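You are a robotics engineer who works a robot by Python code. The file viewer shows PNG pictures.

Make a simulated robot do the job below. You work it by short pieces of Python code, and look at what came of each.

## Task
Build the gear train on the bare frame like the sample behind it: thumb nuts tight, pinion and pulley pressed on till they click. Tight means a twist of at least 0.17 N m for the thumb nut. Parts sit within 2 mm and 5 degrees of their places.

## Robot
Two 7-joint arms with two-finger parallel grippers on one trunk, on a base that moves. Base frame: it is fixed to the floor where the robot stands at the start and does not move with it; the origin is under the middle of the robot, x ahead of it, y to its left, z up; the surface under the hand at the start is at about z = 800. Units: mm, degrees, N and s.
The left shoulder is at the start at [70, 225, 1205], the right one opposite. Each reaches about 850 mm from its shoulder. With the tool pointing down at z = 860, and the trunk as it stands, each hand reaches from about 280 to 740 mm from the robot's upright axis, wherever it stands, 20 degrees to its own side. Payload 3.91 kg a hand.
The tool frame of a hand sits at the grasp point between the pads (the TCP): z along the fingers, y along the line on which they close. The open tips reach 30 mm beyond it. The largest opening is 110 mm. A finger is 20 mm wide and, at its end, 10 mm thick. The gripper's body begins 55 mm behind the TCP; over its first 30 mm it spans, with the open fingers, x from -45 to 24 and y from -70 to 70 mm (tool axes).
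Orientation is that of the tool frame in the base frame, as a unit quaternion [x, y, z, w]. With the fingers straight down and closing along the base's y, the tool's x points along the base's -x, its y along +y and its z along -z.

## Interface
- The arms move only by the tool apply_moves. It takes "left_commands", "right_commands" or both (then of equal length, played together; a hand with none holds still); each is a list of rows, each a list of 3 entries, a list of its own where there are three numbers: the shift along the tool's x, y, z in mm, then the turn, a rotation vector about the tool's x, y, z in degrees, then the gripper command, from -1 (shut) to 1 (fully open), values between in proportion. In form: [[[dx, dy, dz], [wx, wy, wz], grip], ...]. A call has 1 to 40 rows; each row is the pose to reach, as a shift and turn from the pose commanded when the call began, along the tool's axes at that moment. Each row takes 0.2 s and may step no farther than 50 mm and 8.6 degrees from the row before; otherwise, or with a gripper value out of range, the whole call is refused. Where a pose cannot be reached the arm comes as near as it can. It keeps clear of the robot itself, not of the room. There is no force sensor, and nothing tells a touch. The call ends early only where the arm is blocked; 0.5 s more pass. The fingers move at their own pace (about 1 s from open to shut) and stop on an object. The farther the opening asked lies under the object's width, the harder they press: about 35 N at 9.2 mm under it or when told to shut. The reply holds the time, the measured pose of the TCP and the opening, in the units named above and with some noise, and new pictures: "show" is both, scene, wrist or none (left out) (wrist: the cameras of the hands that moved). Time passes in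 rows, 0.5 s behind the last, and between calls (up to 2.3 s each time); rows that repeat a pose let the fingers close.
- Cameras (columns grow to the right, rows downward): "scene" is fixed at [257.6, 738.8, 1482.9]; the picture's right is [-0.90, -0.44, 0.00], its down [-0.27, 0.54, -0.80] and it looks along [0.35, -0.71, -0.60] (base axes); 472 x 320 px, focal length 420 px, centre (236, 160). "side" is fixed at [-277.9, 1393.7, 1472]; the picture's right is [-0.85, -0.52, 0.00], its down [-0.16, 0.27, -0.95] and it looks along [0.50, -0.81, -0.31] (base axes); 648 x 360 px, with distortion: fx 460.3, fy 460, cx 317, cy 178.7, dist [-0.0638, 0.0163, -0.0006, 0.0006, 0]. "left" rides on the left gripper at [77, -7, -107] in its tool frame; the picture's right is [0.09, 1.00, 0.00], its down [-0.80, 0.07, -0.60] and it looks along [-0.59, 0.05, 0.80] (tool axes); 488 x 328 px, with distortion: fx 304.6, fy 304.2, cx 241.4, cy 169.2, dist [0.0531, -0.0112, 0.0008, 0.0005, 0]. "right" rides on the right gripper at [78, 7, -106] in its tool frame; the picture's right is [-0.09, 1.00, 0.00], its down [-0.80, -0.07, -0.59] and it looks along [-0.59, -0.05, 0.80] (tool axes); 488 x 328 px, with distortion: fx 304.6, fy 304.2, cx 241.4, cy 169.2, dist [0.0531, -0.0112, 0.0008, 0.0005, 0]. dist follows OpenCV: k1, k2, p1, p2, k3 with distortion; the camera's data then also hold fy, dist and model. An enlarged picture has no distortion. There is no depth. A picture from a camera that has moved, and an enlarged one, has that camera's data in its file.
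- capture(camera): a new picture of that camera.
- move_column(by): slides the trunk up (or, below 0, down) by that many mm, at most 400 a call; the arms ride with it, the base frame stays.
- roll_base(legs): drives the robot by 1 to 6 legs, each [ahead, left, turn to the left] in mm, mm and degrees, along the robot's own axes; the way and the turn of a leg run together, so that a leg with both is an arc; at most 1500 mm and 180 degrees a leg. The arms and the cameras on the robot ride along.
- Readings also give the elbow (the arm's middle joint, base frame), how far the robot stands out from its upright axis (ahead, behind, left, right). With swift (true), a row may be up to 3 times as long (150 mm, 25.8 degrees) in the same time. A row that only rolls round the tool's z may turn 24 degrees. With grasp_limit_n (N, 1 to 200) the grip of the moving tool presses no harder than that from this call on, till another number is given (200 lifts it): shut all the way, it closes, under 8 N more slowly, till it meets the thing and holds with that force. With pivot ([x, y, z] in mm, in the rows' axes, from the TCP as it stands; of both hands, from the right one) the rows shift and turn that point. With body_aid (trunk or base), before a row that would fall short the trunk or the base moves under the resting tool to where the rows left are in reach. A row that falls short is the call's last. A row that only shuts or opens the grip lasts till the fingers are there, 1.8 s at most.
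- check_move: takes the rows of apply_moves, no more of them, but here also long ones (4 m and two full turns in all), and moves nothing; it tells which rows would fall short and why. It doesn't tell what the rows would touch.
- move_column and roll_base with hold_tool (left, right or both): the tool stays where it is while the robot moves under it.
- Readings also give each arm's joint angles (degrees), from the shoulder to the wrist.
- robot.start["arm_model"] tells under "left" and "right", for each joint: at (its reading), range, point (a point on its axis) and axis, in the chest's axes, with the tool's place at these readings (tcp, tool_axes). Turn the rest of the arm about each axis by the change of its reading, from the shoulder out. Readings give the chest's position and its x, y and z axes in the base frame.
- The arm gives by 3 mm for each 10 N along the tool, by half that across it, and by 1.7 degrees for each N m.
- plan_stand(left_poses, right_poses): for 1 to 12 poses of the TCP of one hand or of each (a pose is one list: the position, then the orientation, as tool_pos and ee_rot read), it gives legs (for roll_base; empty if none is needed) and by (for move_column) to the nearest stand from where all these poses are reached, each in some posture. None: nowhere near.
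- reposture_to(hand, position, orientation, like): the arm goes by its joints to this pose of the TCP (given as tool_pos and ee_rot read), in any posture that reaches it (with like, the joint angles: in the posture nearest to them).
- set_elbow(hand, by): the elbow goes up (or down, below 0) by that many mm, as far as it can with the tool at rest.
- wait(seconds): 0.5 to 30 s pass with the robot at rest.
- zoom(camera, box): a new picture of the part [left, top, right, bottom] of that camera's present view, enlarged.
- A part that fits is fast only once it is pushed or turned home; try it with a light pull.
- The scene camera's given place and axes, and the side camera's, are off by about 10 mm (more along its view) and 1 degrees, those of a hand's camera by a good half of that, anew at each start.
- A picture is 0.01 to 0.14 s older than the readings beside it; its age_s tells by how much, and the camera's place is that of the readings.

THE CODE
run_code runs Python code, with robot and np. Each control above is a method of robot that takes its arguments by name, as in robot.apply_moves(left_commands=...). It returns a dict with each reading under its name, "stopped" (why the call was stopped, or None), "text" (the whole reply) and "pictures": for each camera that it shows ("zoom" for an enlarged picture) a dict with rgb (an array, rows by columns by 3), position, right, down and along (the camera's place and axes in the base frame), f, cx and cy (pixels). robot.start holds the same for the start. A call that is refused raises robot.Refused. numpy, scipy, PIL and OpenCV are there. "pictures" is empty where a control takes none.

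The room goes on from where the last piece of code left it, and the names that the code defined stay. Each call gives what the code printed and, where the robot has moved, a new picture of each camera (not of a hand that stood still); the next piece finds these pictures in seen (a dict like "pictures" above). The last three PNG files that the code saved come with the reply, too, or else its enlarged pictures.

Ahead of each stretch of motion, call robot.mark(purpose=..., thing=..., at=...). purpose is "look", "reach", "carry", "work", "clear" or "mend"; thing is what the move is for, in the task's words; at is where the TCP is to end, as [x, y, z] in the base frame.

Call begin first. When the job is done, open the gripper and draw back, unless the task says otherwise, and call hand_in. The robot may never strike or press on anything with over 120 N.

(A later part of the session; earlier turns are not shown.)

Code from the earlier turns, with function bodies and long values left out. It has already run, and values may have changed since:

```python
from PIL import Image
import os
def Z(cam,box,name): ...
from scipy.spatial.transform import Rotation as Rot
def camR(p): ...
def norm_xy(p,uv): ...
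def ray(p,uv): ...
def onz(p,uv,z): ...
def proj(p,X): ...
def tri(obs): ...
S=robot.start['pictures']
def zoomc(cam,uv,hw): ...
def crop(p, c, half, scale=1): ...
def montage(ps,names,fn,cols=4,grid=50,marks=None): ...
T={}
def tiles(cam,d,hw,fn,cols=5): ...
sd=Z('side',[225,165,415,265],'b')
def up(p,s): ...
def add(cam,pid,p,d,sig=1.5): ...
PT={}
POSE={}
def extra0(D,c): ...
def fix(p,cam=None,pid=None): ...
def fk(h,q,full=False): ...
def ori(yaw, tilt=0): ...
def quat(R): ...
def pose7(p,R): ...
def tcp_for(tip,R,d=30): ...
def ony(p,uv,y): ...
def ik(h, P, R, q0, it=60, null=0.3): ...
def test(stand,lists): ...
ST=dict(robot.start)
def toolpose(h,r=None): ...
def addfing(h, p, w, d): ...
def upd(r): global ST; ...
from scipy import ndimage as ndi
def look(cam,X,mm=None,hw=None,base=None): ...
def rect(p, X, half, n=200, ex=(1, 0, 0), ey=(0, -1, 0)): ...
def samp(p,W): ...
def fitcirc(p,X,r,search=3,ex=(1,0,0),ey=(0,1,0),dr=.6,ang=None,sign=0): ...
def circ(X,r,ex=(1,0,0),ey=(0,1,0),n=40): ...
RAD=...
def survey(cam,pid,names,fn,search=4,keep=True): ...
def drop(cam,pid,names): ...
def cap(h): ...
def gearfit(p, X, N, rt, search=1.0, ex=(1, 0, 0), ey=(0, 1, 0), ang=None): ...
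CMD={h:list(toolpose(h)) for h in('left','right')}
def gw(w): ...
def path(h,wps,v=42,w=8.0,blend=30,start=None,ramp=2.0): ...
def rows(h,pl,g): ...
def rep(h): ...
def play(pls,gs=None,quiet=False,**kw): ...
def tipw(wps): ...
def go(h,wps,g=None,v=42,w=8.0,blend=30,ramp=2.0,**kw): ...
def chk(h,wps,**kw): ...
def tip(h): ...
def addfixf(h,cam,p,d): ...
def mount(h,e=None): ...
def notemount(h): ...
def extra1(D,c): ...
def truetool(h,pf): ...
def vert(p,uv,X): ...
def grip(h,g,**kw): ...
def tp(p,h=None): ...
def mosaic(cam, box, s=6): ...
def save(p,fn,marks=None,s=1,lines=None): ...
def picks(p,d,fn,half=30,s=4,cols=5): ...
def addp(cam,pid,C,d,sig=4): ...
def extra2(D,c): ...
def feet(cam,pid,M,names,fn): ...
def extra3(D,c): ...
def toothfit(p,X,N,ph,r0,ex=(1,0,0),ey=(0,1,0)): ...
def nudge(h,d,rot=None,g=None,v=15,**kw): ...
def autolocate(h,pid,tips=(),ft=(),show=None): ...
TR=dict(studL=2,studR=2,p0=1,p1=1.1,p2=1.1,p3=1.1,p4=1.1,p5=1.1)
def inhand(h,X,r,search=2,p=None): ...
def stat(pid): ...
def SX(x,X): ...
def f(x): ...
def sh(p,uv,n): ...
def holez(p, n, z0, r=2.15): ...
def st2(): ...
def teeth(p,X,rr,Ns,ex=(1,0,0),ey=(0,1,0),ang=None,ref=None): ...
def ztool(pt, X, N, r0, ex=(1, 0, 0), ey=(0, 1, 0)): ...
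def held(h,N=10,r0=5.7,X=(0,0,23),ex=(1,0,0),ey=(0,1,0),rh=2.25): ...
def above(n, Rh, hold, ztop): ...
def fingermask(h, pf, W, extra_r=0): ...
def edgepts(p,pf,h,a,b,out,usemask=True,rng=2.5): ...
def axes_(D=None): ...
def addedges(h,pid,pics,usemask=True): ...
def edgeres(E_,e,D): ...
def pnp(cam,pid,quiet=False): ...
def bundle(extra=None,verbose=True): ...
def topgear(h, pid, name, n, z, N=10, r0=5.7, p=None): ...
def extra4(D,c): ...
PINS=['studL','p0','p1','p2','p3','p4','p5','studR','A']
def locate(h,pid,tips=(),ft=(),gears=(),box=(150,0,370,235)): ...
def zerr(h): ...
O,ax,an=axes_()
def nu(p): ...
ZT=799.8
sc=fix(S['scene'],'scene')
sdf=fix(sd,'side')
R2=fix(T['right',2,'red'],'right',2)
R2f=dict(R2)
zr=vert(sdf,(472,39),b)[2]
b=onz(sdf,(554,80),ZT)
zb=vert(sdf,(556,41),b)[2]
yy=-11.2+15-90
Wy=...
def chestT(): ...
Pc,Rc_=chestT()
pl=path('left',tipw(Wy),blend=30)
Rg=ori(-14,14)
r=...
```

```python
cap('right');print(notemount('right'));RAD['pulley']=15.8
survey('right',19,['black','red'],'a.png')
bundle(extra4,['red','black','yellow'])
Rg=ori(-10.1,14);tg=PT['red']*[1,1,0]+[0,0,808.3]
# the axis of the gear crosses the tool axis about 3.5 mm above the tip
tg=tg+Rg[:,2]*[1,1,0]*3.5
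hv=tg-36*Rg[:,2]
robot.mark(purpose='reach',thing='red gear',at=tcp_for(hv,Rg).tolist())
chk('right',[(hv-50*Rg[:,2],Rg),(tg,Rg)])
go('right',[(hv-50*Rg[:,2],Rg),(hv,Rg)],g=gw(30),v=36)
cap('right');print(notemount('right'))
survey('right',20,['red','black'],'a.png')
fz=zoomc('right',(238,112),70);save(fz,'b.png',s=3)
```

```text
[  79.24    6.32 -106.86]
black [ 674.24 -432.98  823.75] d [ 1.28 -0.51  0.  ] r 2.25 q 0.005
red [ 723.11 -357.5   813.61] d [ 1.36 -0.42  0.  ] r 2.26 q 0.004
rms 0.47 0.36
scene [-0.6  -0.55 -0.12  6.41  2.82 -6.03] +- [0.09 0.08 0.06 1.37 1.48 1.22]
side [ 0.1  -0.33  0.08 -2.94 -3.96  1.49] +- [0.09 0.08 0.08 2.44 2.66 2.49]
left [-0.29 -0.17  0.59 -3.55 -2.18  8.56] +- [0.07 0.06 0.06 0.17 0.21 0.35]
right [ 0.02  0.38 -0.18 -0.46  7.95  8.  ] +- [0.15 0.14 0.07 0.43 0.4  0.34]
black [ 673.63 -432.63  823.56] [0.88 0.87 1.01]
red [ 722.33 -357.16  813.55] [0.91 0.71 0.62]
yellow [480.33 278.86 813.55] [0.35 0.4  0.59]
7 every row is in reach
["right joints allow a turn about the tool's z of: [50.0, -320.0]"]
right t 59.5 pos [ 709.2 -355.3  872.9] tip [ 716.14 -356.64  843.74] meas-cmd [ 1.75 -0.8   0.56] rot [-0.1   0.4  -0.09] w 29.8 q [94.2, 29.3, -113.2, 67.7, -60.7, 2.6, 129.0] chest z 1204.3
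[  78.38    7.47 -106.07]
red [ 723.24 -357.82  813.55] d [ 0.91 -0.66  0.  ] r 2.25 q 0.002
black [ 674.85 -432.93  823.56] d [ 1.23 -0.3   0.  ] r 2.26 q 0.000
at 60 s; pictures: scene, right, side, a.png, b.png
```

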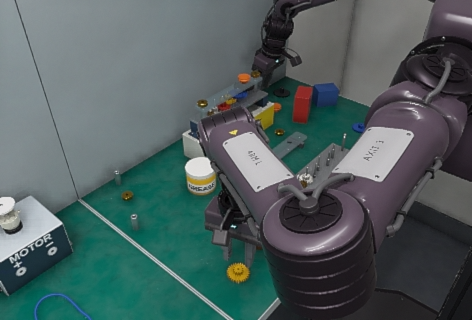

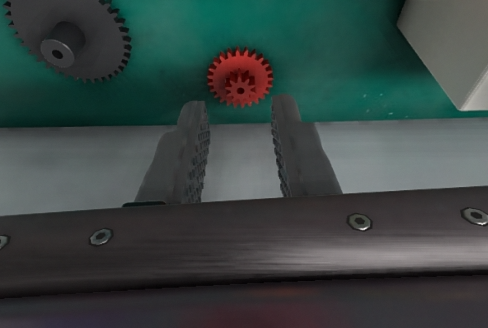

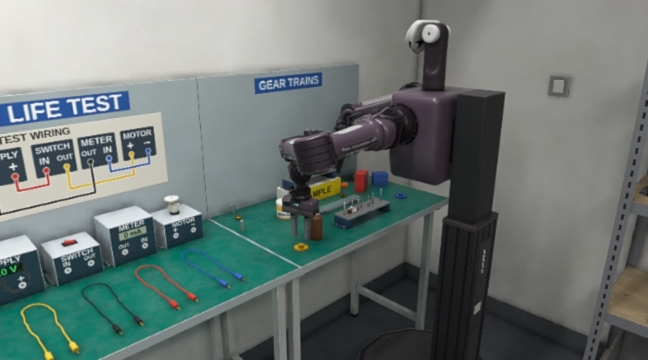

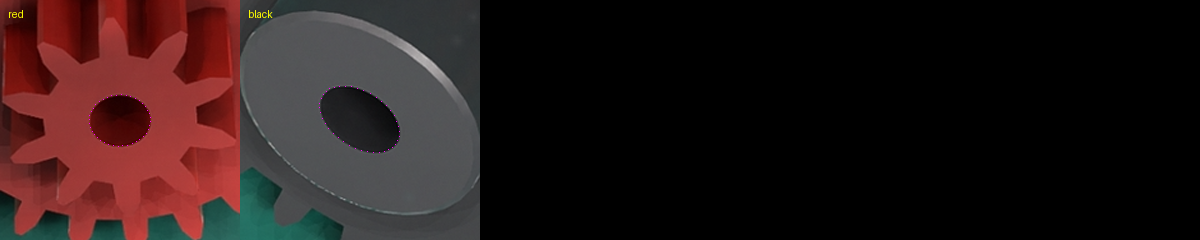

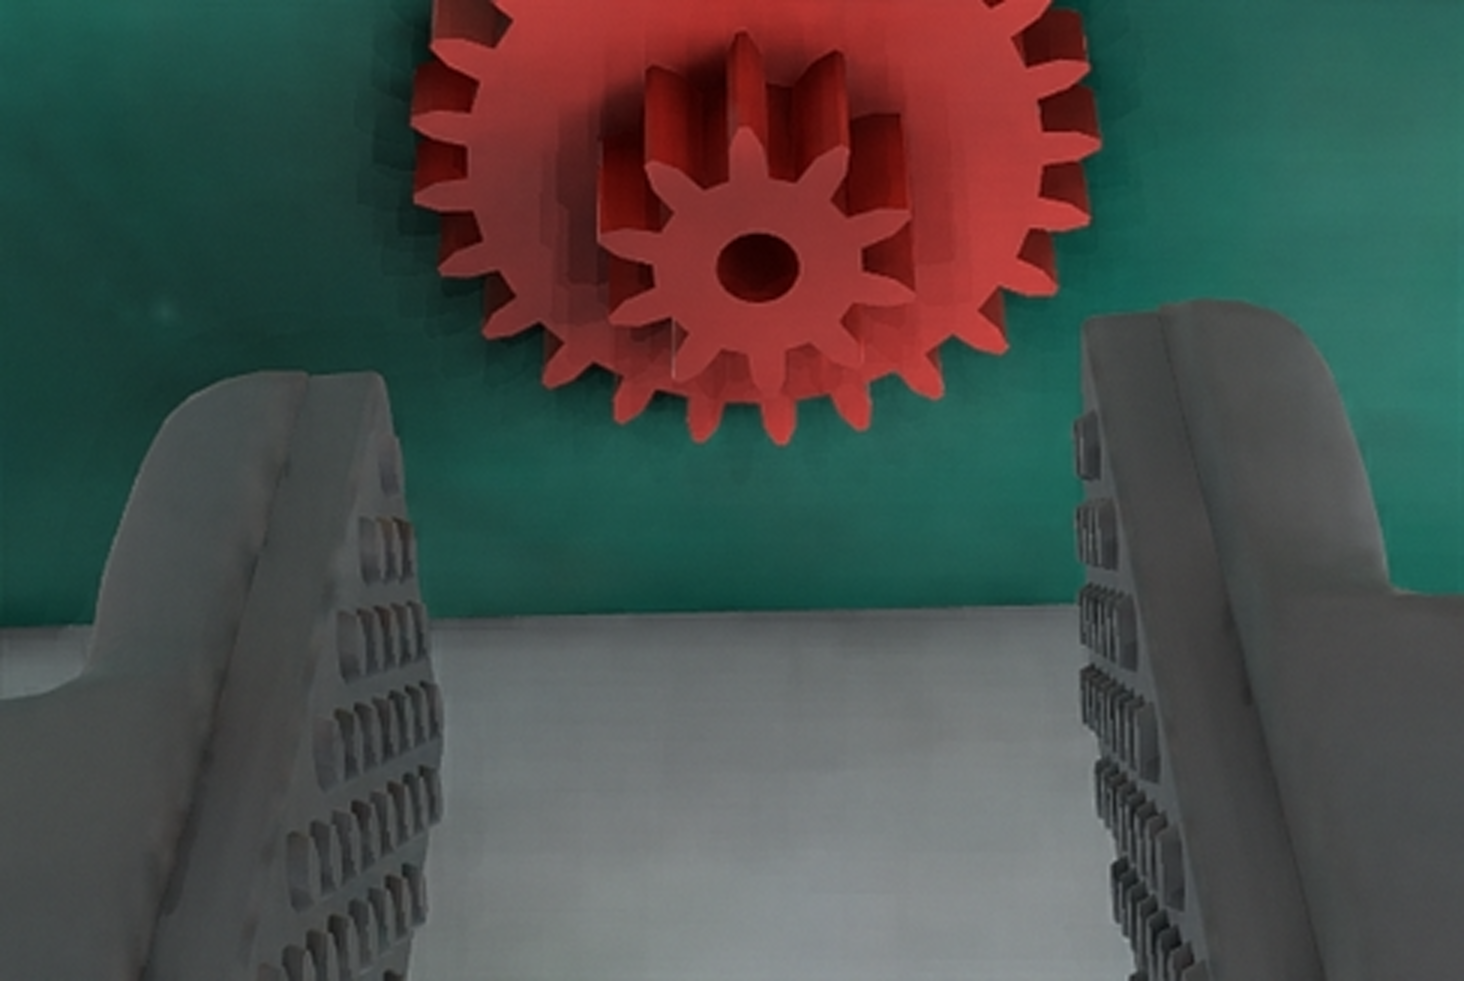

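```python
addfing('right',up(fz,3),29.8,{(1,-1):(384,372),(1,1):(1081,318)})
bundle(extra4,['red','black','fg'])
pf=fix(fz,'right',20);X,ph,res=ztool(pf,PT['red'],10,5.7);print(X,ph,res)
n,pb,a=teeth(pf,X-[0,0,9],18,[24],ref=15,ang=np.arange(-120,100,.5));print(pb,a)
Pt,Rt=truetool('right',pf);print(Pt,Pt-CMD['right'][0],np.degrees(Rot.from_matrix(Rt@CMD['right'][1].T).as_rotvec()))
tg=X+[0,0,-9+2.4+1.1]+Rg[:,2]*[1,1,0]*3.5;d=tg-(Pt+30*Rt[:,2]);print(d)
print('wall',nu(onz(fix(up(fz,3),'right',20),(750,611),ZT)))
```

```text
rms 0.47 0.36
scene [-0.63 -0.59 -0.14  7.    2.4  -6.35] +- [0.08 0.07 0.06 1.26 1.38 1.2 ]
side [ 0.06 -0.36  0.06 -2.22 -5.03  1.22] +- [0.08 0.08 0.08 2.26 2.51 2.48]
left [-0.29 -0.16  0.57 -3.57 -2.15  8.39] +- [0.07 0.06 0.06 0.17 0.21 0.31]
right [-0.06  0.28 -0.19 -0.03  7.65  7.67] +- [0.13 0.11 0.07 0.33 0.36 0.32]
black [ 674.46 -433.35  822.86] [0.63 0.61 0.74]
fg [ 9.63  0.76 30.  ] [0.06 0.07 0.1 ]
red [ 722.84 -357.59  813.47] [0.72 0.5  0.58]
[ 723.37 -357.77  812.64] -10.4 [ 0.02  0.   -0.03 -0.    0.04 -0.   -0.01  0.    0.57 -0.01]
4.82 0.19
[ 709.3 -355.3  872.6] [ 1.85 -0.8   0.26] [-0.21  0.32 -0.17]
[  7.92  -1.22 -36.32]
wall [824.9 172.2 799.8]
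at 60 s; pictures: none, as the robot has not moved
```

```python
d=np.array([7.7,-1.15,-36.0]);t0=tip('right')
robot.mark(purpose='reach',thing='red gear',at=(CMD['right'][0]+d).tolist())
go('right',[(t0+d*[.6,1,.5],Rg),(t0+d,Rg)],g=gw(26),v=18,blend=8,ramp=1)
grip('right',-1)
cap('right');notemount('right')
def tiltax(t):
    # horizontal axes of a part, in tool axes, when picked with this lean
    R=ori(0,t);return R.T@np.array([-1.,0,0]),R.T@np.array([0,1.,0])
EX,EY=tiltax(14);print(EX,EY)
HOLD,ph,pt=held('right',X=(0,0,24.5),ex=EX,ey=EY);save(pt,'a.png',s=2)
```

```text
["right joints allow a turn about the tool's z of: [60.0, -320.0]"]
right t 60.8 pos [ 714.8 -355.3  836.2] tip [ 721.91 -356.6   807.08] meas-cmd [-0.35  0.35 -0.14] rot [ 0.01  0.05 -0.3 ] w 26.1 q [89.6, 27.1, -113.6, 63.0, -57.0, 1.7, 127.3] chest z 1204.3
["right joints allow a turn about the tool's z of: [60.0, -320.0]"]
right t 61.6 pos [ 714.1 -355.8  837.5] tip [ 721.21 -357.16  808.39] meas-cmd [-1.05 -0.15  1.16] rot [-0.1   0.06 -0.31] w 15.9 q [89.7, 27.2, -113.6, 63.1, -57.1, 1.7, 127.4] chest z 1204.3
[ 0.97  0.   -0.24] [0. 1. 0.]
held [-2.87 -0.05 25.29] hole [-2.88 -0.04 25.29] 2.27 phase -2.17 [-0.02 -0.    0.02  0.   -0.01  0.   -0.02  0.02  0.01 -0.01]
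at 62 s; pictures: scene, right, side, a.png
```

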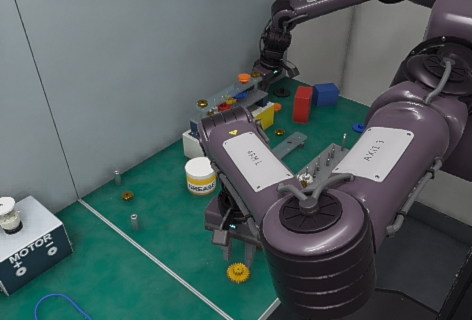

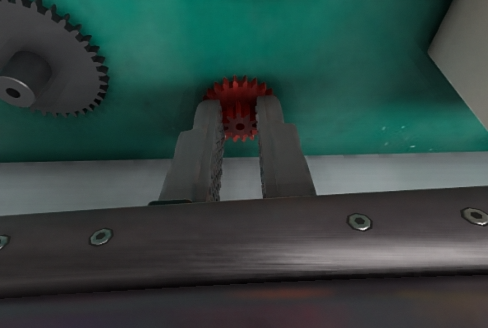

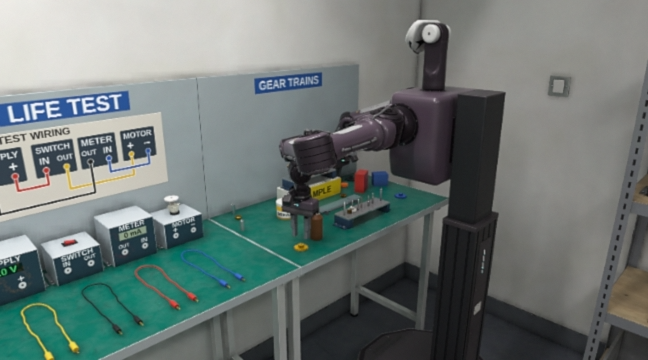

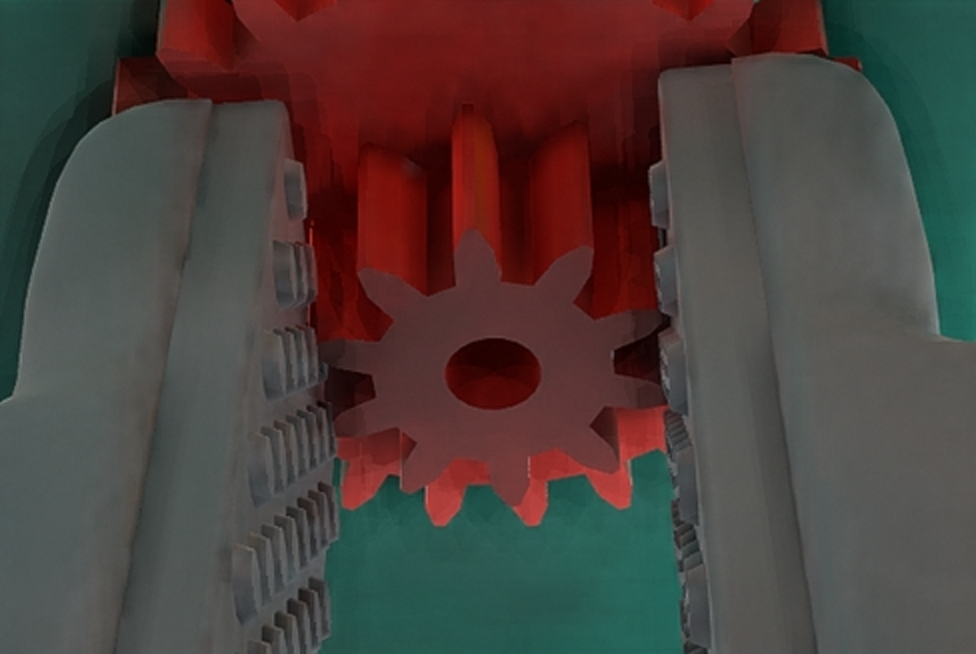

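```python
addfing('right',up(pt,2),15.9,{(1,-1):(290,102),(1,1):(658,69)})
robot.mark(purpose='carry',thing='red gear',at=[430,-32,925])
t0=tip('right')
W=[(t0+[-22,4,105],Rg),((600,-315,930),ori(15,14)),((455,-180,925),ori(62,14))]
chk('right',W+[((430,-24,915),ori(79.6,14)),((430,-24,855),ori(79.6,14))])
go('right',W,blend=40)
cap('right');print(notemount('right'))
M21=mosaic('right',[60,0,400,200],4);save(fix(M21),'a.png',[PT[k] for k in('studL','p0','p1','p2','p3','p4','p5','studR','A','B','C','D')])
```

```text
19 every row is in reach
["right joints allow a turn about the tool's z of: [70.0, -280.0]"]
right t 64.9 pos [ 451.2 -187.1  953.3] tip [ 454.57 -180.78  924.17] meas-cmd [-0.39 -0.69 -0.81] rot [-0.15  0.12 -0.19] w 15.9 q [108.5, 48.6, -109.1, 133.7, -64.2, 2.8, 100.7] chest z 1205.9
[  78.07    7.44 -104.44]
at 65 s; pictures: scene, right, side, a.png
```

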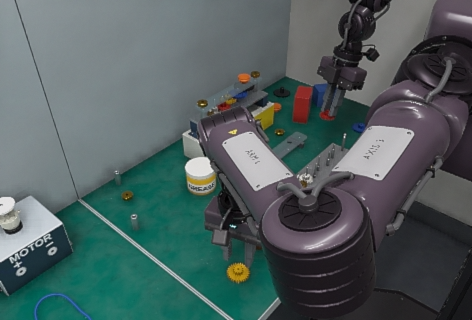

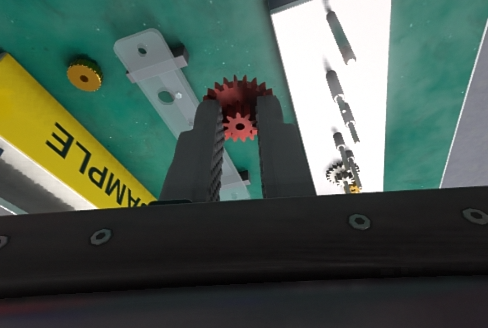

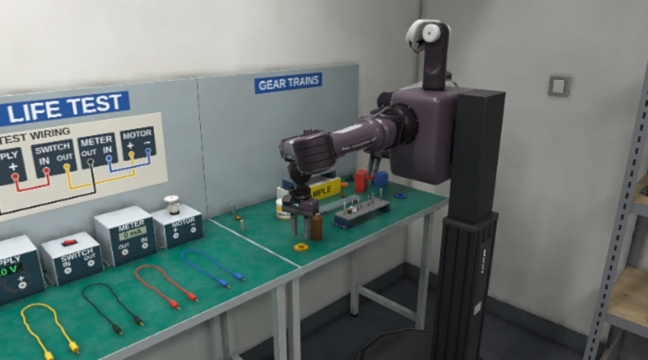

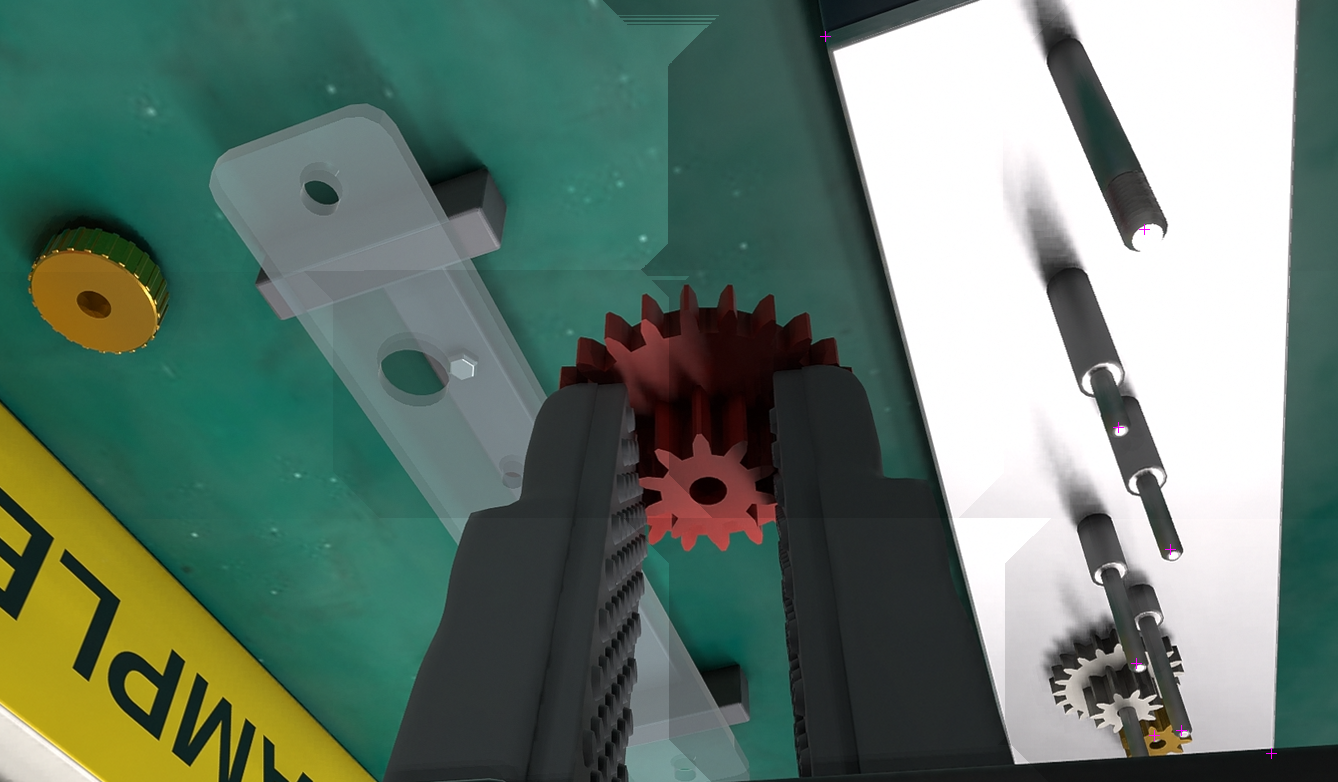

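```python
M21b=mosaic('right',[262,0,400,198],6)
d={n:proj(fix(M21b),PT[n])[0] for n in('studR','p5','p4','p3','p2','D','g0')}
C21=picks(M21b,d,'a.png',40,4,4)
survey('right',21,['nut2'],'b.png')
pp=[look('right',PT[n],hw=30) for n in('plR','big')];montage([up(p,1.5) for p in pp],['plR','big'],'c.png',2)
```

```text
nut2 [ 589.88 -204.66  812.19] d [-0.43  0.85  0.  ] r 3.37 q 0.001
at 65 s; pictures: a.png, b.png, c.png
```

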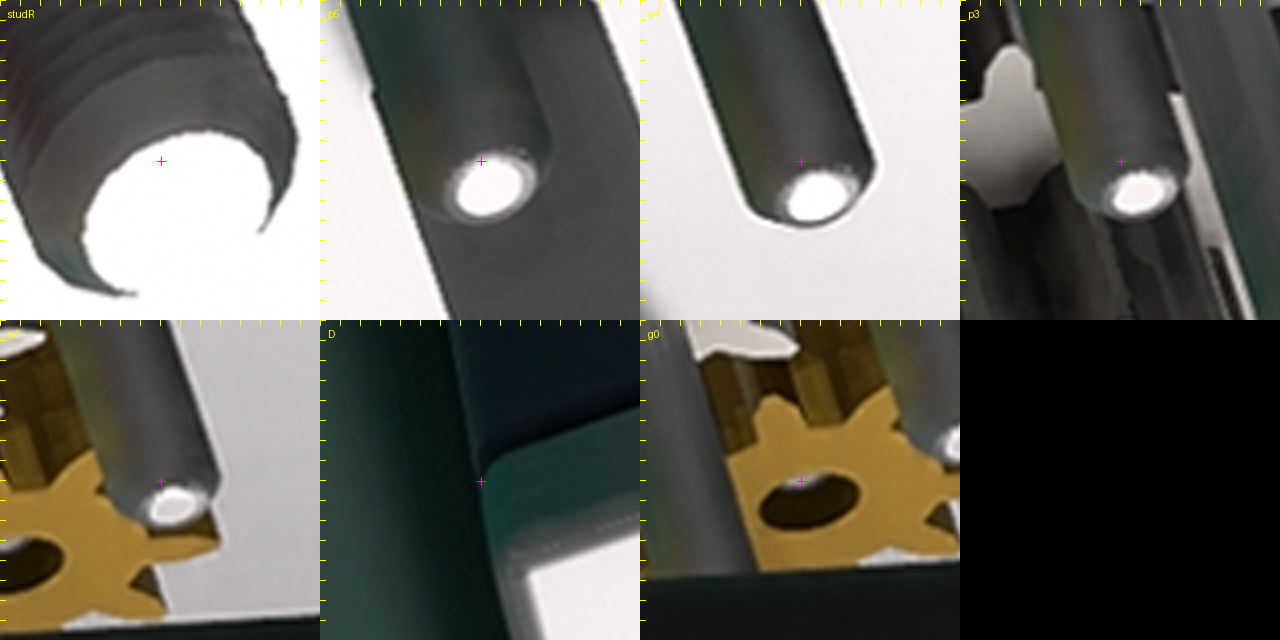

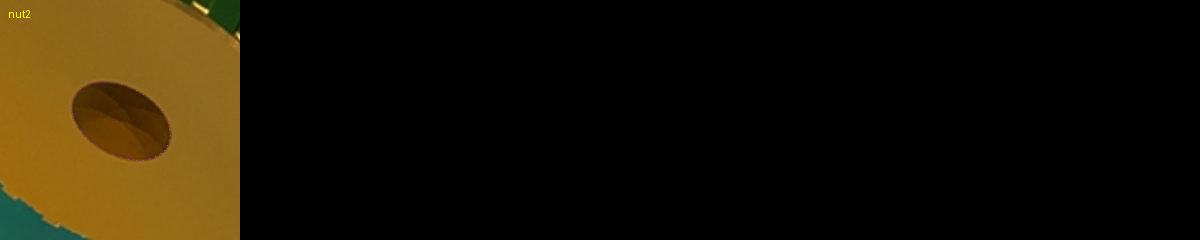

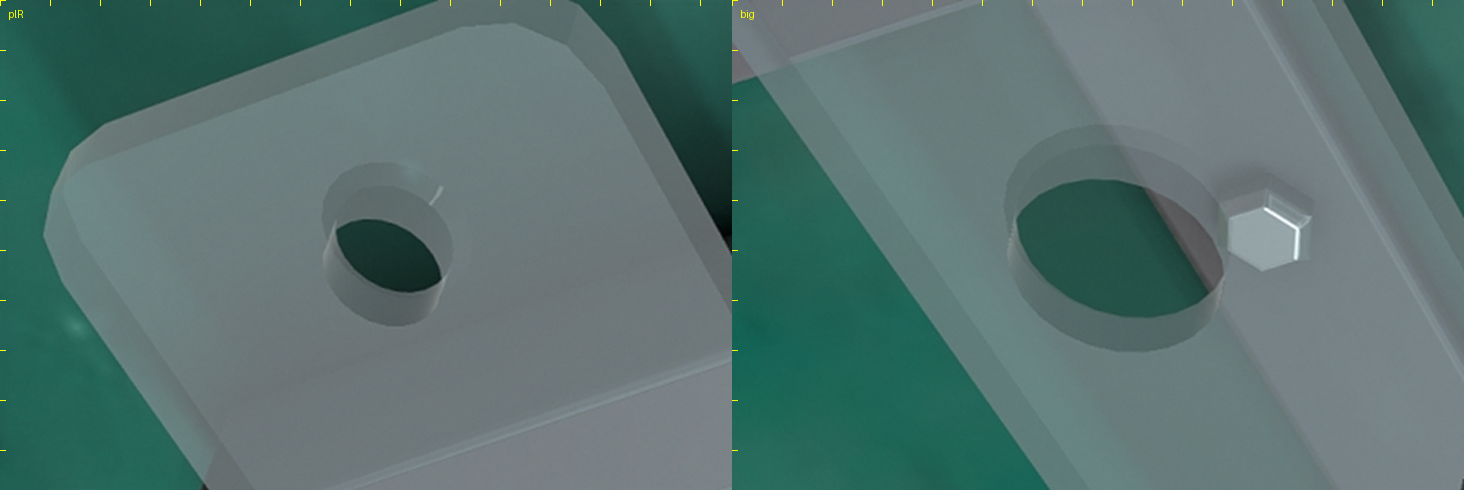

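```python
addp('right',21,C21,dict(studR=(178,210),p5=(169,186),p4=(178,195),p3=(180,192),p2=(173,186),g0=(169,181)),3.5)
addp('right',21,C21,dict(D=(195,240)),10)
add('right',21,up(pp[0],1.5),{'plR':(382,272)},2.5);add('right',21,up(pp[1],1.5),{'big':(384,265)},2.5)
pnp('right',21);addedges('right',21,[M21b]);bundle(extra4,False)
feet('right',21,M21b,['studR','p5','p3'],'x.png');os.remove('x.png')
bundle(extra4,PINS+['plR','big','plL','nut2','fg'])
print(POSE['right',21])
pf=fix(M21b,'right',21);print('white phase',teeth(pf,np.r_[PT['p1'][:2],PT['A'][2]+16],7.4,[10],ref=4.7,ang=np.arange(-160,20,1.)))
HOLD,ph,pt=held('right',X=HOLD,ex=EX,ey=EY)
Rh=ori(79.6,14);tg=above('p2',Rh,HOLD,PT['p2'][2]+14+6)
go('right',[(tg+[2,-6,24],Rh),(tg,Rh)],blend=20)
Pt,Rt=locate('right',22,box=(120,0,360,200))
save(fix(T['right',22],'right',22),'a.png',[PT[k] for k in('studL','p0','p1','p2','p3','p4','p5','studR','A','B','C','D')])
```

```text
pnp [ 0.09 -0.02 -0.   -0.61 -0.48 -0.75] +- [0.06 0.05 0.05 0.24 0.22 0.14] {'nut2': [1.1, 5.4], 'studR': [0.1, 0.1], 'p5': [2.6, 3.3], 'p4': [-1.0, -0.8], 'p3': [-1.5, -0.7], 'p2': [-0.2, -0.4], 'g0': [1.2, 1.1], 'D': [-1.2, -3.2], 'plR': [-0.1, -2.9], 'big': [-2.5, -1.7]} []
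edge -1 39 39 25.0 96.0 n -35.95
rms 0.51 0.35
studR [0.   0.21 0.  ] r 2.94 q 0.034
p5 [-0.02  0.18  0.  ] r 3.92 q 0.021
p3 [0.08 0.52 0.  ] r 3.96 q 0.026
rms 0.52 0.35
scene [-0.63 -0.58 -0.14  6.89  2.39 -6.33] +- [0.08 0.06 0.06 1.14 1.33 1.15]
side [ 0.05 -0.35  0.04 -2.3  -5.42  1.52] +- [0.08 0.07 0.07 2.1  2.36 2.38]
left [-0.29 -0.16  0.59 -3.57 -2.18  8.43] +- [0.07 0.06 0.05 0.16 0.2  0.28]
right [-0.05  0.27 -0.19 -0.18  7.81  7.19] +- [0.1  0.08 0.06 0.23 0.28 0.29]
A [487.49  49.62 838.7 ] [0.22 0.26 0.32]
big [ 542.63 -158.39  819.39] [0.29 0.3  0.39]
fg [ 9.63  0.72 29.99] [0.05 0.06 0.1 ]
nut2 [ 590.23 -205.73  811.9 ] [0.36 0.33 0.46]
p0 [441.75  20.12 850.67] [0.19 0.24 0.36]
p1 [443.37  -2.47 880.93] [0.19 0.26 0.33]
p2 [429.77 -24.01 880.93] [0.2  0.26 0.33]
p3 [430.73 -52.51 880.92] [0.21 0.27 0.32]
p4 [415.19 -81.72 880.99] [0.22 0.29 0.32]
p5 [ 414.05 -115.95  880.85] [0.23 0.33 0.36]
plL [578.17   1.62 819.41] [0.32 0.37 0.39]
plR [ 528.05 -199.17  819.39] [0.31 0.31 0.38]
studL [449.82  43.85 891.99] [0.18 0.22 0.32]
studR [ 399.47 -156.83  892.  ] [0.25 0.34 0.34]
[ 0.05 -0.01 -0.02 -0.39 -0.62 -0.32]
white phase (10, np.float64(-14.92), np.float64(0.09))
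held [-2.73 -0.12 24.98] hole [-2.72 -0.11 24.98] 2.265 phase -2.47 [-0.02  0.02  0.    0.   -0.02  0.    0.    0.    0.02 -0.02]
["right joints allow a turn about the tool's z of: [70.0, -300.0]"]
right t 66.6 pos [428.8 -31.3 924.7] tip [430.1  -24.19 895.58] meas-cmd [0.72 1.24 0.19] rot [-0.03  0.09 -0.3 ] w 15.9 q [102.3, 15.6, -105.3, 124.3, -60.1, -0.8, 106.3] chest z 1204.8
edge 1 39 39 28.0 99.0 n 36.30
pnp [ 0.    0.02  0.    0.18 -0.04  0.02] +- [0.1  0.08 0.09 0.33 0.59 0.6 ] {} [ 0.1  0.  -0. ]
err [1.11 1.96 0.95] [-0.13  0.09 -0.18]
at 67 s; pictures: scene, right, side, a.png
```

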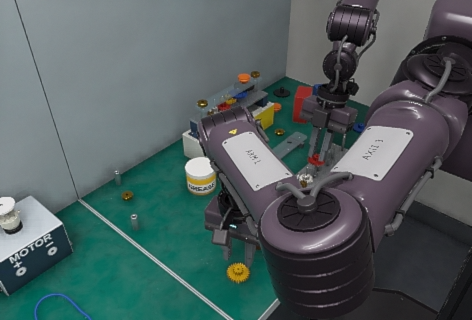

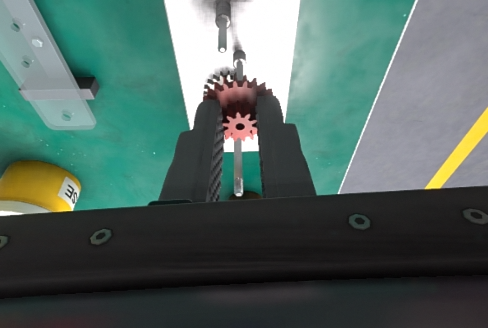

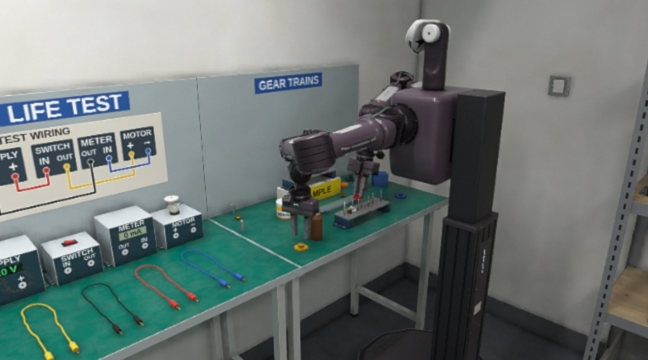

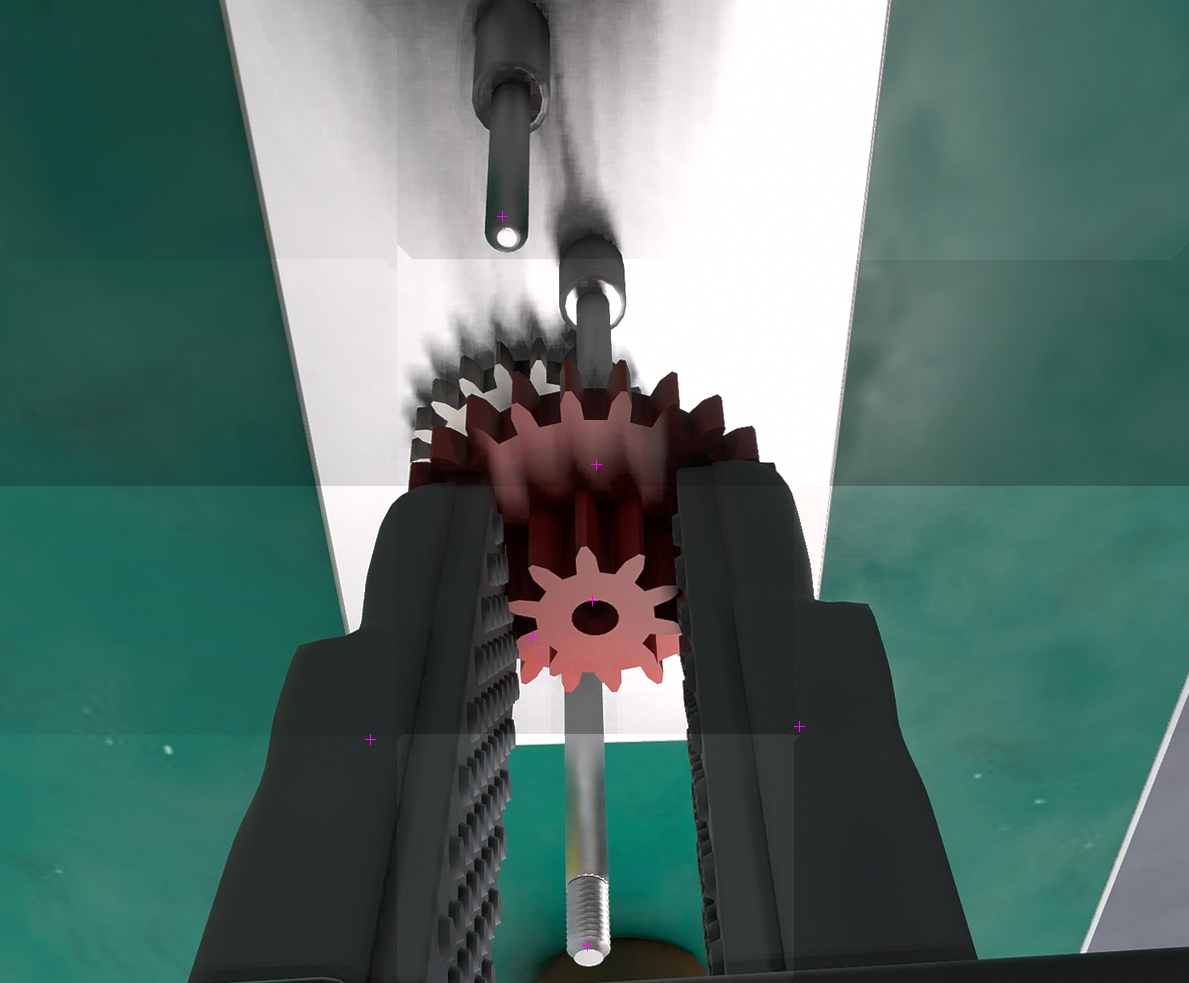

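```python
def edgepts(p,pf,h,a,b,out,usemask=True,rng=2.5):
    t=np.linspace(.03,.97,120);W=a+t[:,None]*(b-a);uv=proj(pf,W);H_,W_=p['rgb'].shape[:2]
    ok=(uv[:,0]>35)&(uv[:,0]<W_-35)&(uv[:,1]>8)&(uv[:,1]<H_-8)&((W-pf['position'])@pf['along']>0)
    if usemask: ok&=~fingermask(h,pf,W)
    res=[];ss=np.linspace(-rng,rng,101)
    for X in W[ok]:
        v=samp(pf,X+ss[:,None]*out);g=(v[:,1]-v[:,0])/(v.sum(1)+30);g0=g[:12].mean();g1=g[-12:].mean()
        if g1-g0<.06 or abs(g0)>.07:continue
        gr=ndi.gaussian_filter1d(v[:,0],1.5,order=1,mode='nearest');i0=np.argmax(g>g0+.6*(g1-g0))
        lo=max(0,i0-4);i=lo+np.argmin(gr[lo:i0+3]);res.append(X+ss[i]*out)
    return np.array(res).reshape(-1,3)
M=T['right',22]
TR['studL']=TR['studR']=2.0
def tipfit(h,pid,M,n,uv,r=None):
    pf=fix(M,h,pid);X,rr,q=fitcirc(pf,onz(pf,uv,PT[n][2]),r or TR[n],.4,dr=.3,sign=-1);u=proj(pf,X)[0];print(n,u,round(rr,2),round(q,3));drop(h,pid,[n]);add(h,pid,M,{n:u},1.2)
tipfit('right',22,M,'p3',(507,237),.85);tipfit('right',22,M,'studL',(588,958))
pnp('right',22);addedges('right',22,[M]);pnp('right',22)
pf=fix(M,'right',22)
for n in['p2']:
    X=PT[n+'_f'];d=pf['position']-X;Xc,r,q=fitcirc(pf,X,4,search=.5,dr=.35,ang=np.degrees(np.arctan2(d[1],d[0]))+np.arange(-88,89,4));print(n,Xc-X,r,q)
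Pt,Rt=truetool('right',pf);HOLD,ph,pt=held('right',X=HOLD,ex=EX,ey=EY);Xp=Pt+Rt@HOLD;print(PT['p2']-Xp+[0,0,14],'err',Pt-CMD['right'][0],'axis',Rt@np.cross(EX,EY))
def cross(Xp,rh,rb,dz=14,fn='c.png'):
    s1=up(look('scene',Xp-[0,0,10],hw=20),1.6);s2=up(look('side',Xp-[0,0,10],hw=15),1.3);L=np.vstack([circ(Xp,rh,n=20),circ(Xp-[0,0,dz],rb,n=60)])
    save(fix(s1),'s1.png',lines=L);save(fix(s2),'s2.png',lines=L)
    a=[dict(rgb=np.array(Image.open(f))) for f in('s1.png','s2.png')];os.remove('s1.png');os.remove('s2.png');montage(a,['scene','side'],fn,2);return s1,s2
s1,s2=cross(Xp,2.25,19.4)
```

```text
p3 [506.65 237.25] 0.91 0.014
studL [588.33 957.33] 2.02 0.028
pnp [ 0.06  0.03 -0.01 -0.08 -1.46 -0.54] +- [0.1  0.07 0.07 0.24 0.34 0.35] {'p3': [-0.5, -0.4], 'studL': [0.3, 0.2]} [-0.   0.1  0.2]
edge 1 39 39 30.0 101.0 n 36.05
edge -1 32 32 34.0 99.0 n -35.85
pnp [ 0.1   0.05  0.02 -0.11 -1.25 -0.85] +- [0.1  0.06 0.06 0.24 0.3  0.21] {'p3': [-0.8, -0.2], 'studL': [-0.0, -0.3]} [-0.1 -0.   0.   0.4  0.3  0.2]
p2 [-0.03 -0.01  0.  ] 3.9481005174027954 0.03709771376182476
held [-2.71 -0.14 24.76] hole [-2.72 -0.15 24.76] 2.261 phase -2.46 [-0.02 -0.    0.02  0.02 -0.04  0.    0.   -0.    0.02 -0.  ]
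[-0.86 -0.2  -6.59] err [0.88 0.37 0.41] axis [-0. -0. -1.]
at 67 s; pictures: c.png
```

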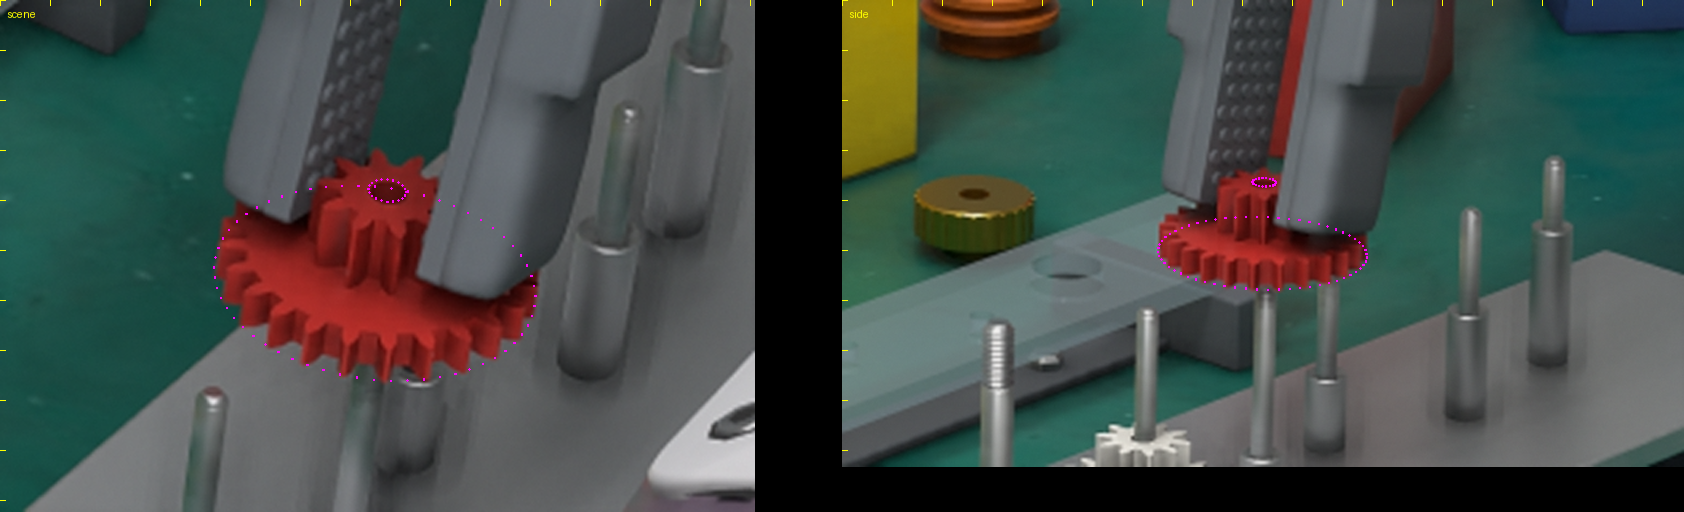

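```python
ZF=PT['A'][2]
print('big',teeth(pf,np.r_[PT['p1'][:2],ZF+7],15,[20],ref=12,ang=np.arange(-85,-12,.5)))
Xw=np.r_[PT['p1'][:2],ZF+16]
s=fix(look('scene',Xw,hw=20));print(teeth(s,Xw,7.4,[10],ref=4.7))
ims=[dict(rgb=rect(s,Xw,20,400)),dict(rgb=rect(fix(M21b,'right',21),Xw,20,400)),dict(rgb=rect(pf,Xw-[0,0,9],20,400))];montage(ims,['scene','21','22 big'],'a.png',3)
Xb=HOLD+9*np.cross(EX,EY);p=tp(M,'right');n,pb,a=teeth(p,Xb,18,[24],ref=15,ex=EX,ey=EY,ang=np.arange(-37,38,.5));print(pb,a)
def meshyaw(n1,N1,ph1,n2,N2):
    d=PT[n2]-PT[n1];al=np.degrees(np.arctan2(d[1],d[0]));a1=(ph1-al)*N1/360
    return (al+180+(0.5-a1)*360/N2)%(360/N2)
def basephase(Rt,ph,ex=np.array([1.,0,0]),ey=np.array([0,1.,0])):
    v=Rt@(np.cos(np.radians(ph))*ex+np.sin(np.radians(ph))*ey);return np.degrees(np.arctan2(v[1],v[0]))
print(meshyaw('p1',10,90.3,'p2',24),meshyaw('p1',10,93,'p2',24),basephase(Rt,ph,EX,EY)%15)
```

```text
big (20, np.float64(2.52), np.float64(0.06))
(10, np.float64(17.35), np.float64(0.13))
-0.35 0.03
6.658557526159953 5.533557526159939 6.893615694913549
at 67 s; pictures: a.png
```

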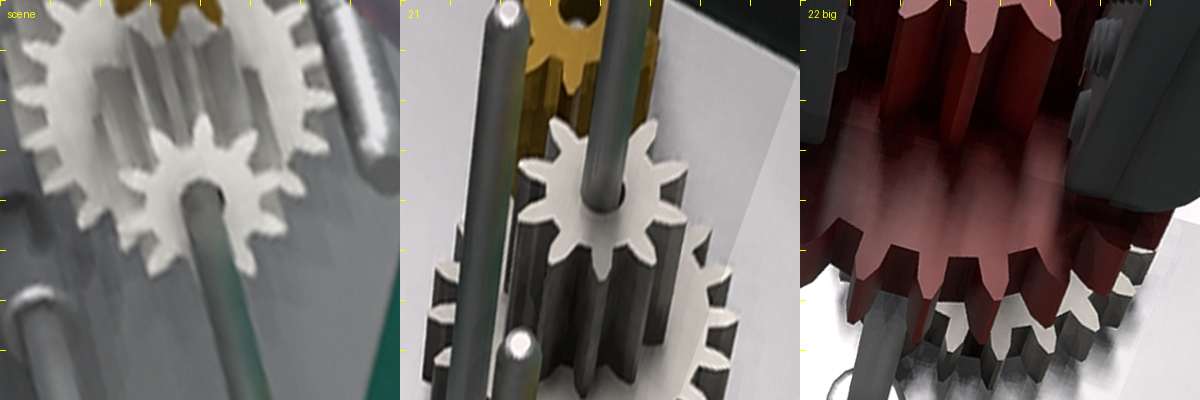

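```python
robot.mark(purpose='carry',thing='red gear',at=[428,-31,884])
t0=tip('right');Rc=CMD['right'][1]
go('right',[(t0+[-.86,-.2,-3],Rc),(t0+[-.86,-.2,-12],Rc)],v=4,blend=0,ramp=0)
if zerr('right')<2.8:
    nudge('right',[0,0,-18],v=9,ramp=0)
cap('right');M=mosaic('right',[150,0,340,200],5);save(M,'a.png')
s1,s2=cross(np.r_[PT['p2'][:2],Xp[2]-30],2.25,19.4)
```

```text
["right joints allow a turn about the tool's z of: [70.0, -290.0]"]
right t 67.8 pos [428.1 -32.3 913.3] tip [429.39 -25.11 884.2 ] meas-cmd [0.88 0.44 0.79] rot [ 0.11  0.05 -0.05] w 15.9 q [100.9, 15.7, -106.7, 124.1, -59.2, -2.7, 105.2] chest z 1204.8
["right joints allow a turn about the tool's z of: [70.0, -290.0]"]
right t 68.7 pos [428.4 -31.2 893.9] tip [429.78 -24.1  864.79] meas-cmd [ 1.18  1.54 -0.61] rot [-0.06 -0.08 -0.24] w 15.9 q [98.6, 14.9, -108.8, 122.7, -58.0, -5.4, 103.7] chest z 1204.8
at 69 s; pictures: scene, right, side, a.png, c.png
```

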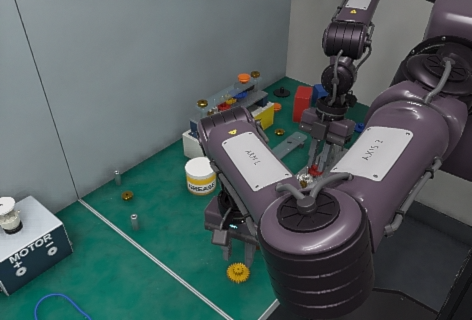

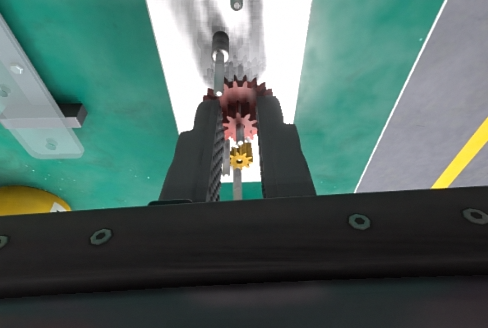

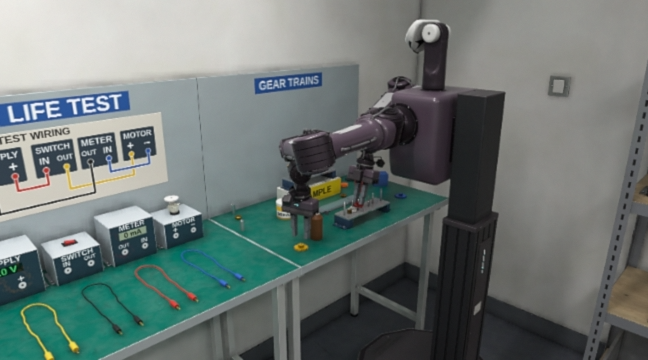

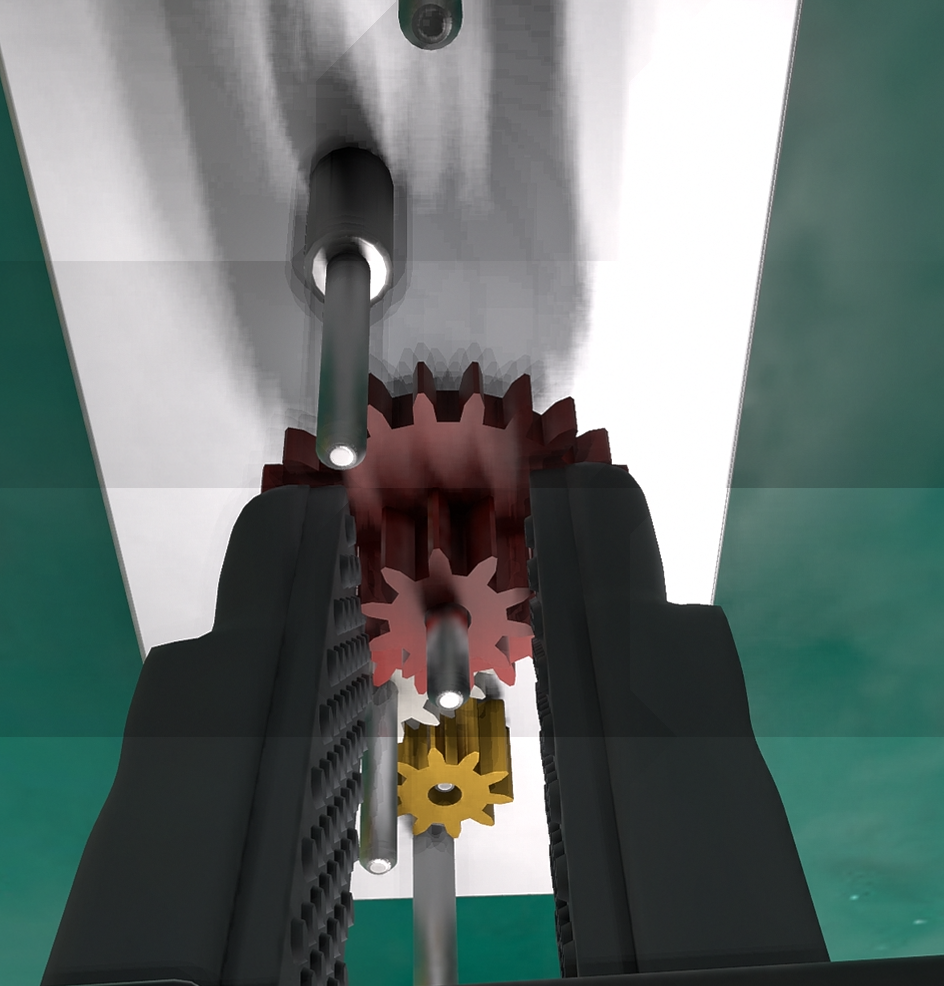

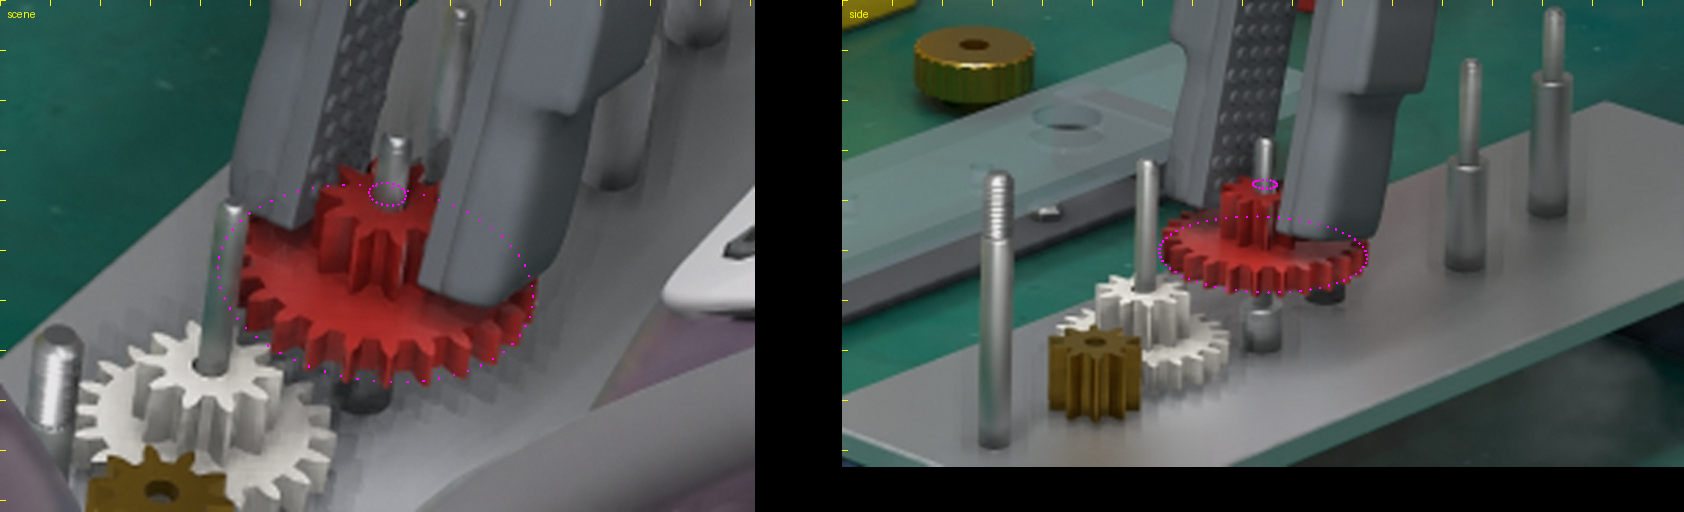

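```python
nudge('right',[0,0,-9.9],v=4,ramp=0)
s1,s2=cross(np.r_[PT['p2'][:2],ZF+22.5],2.25,19.4)
```

```text
["right joints allow a turn about the tool's z of: [70.0, -290.0]"]
right t 69.6 pos [428.  -31.8 885.3] tip [429.34 -24.65 856.2 ] meas-cmd [0.78 0.94 0.69] rot [ 0.04 -0.02 -0.15] w 15.9 q [97.5, 14.8, -109.8, 122.1, -57.2, -6.6, 102.8] chest z 1204.8
at 70 s; pictures: scene, right, side, c.png
```

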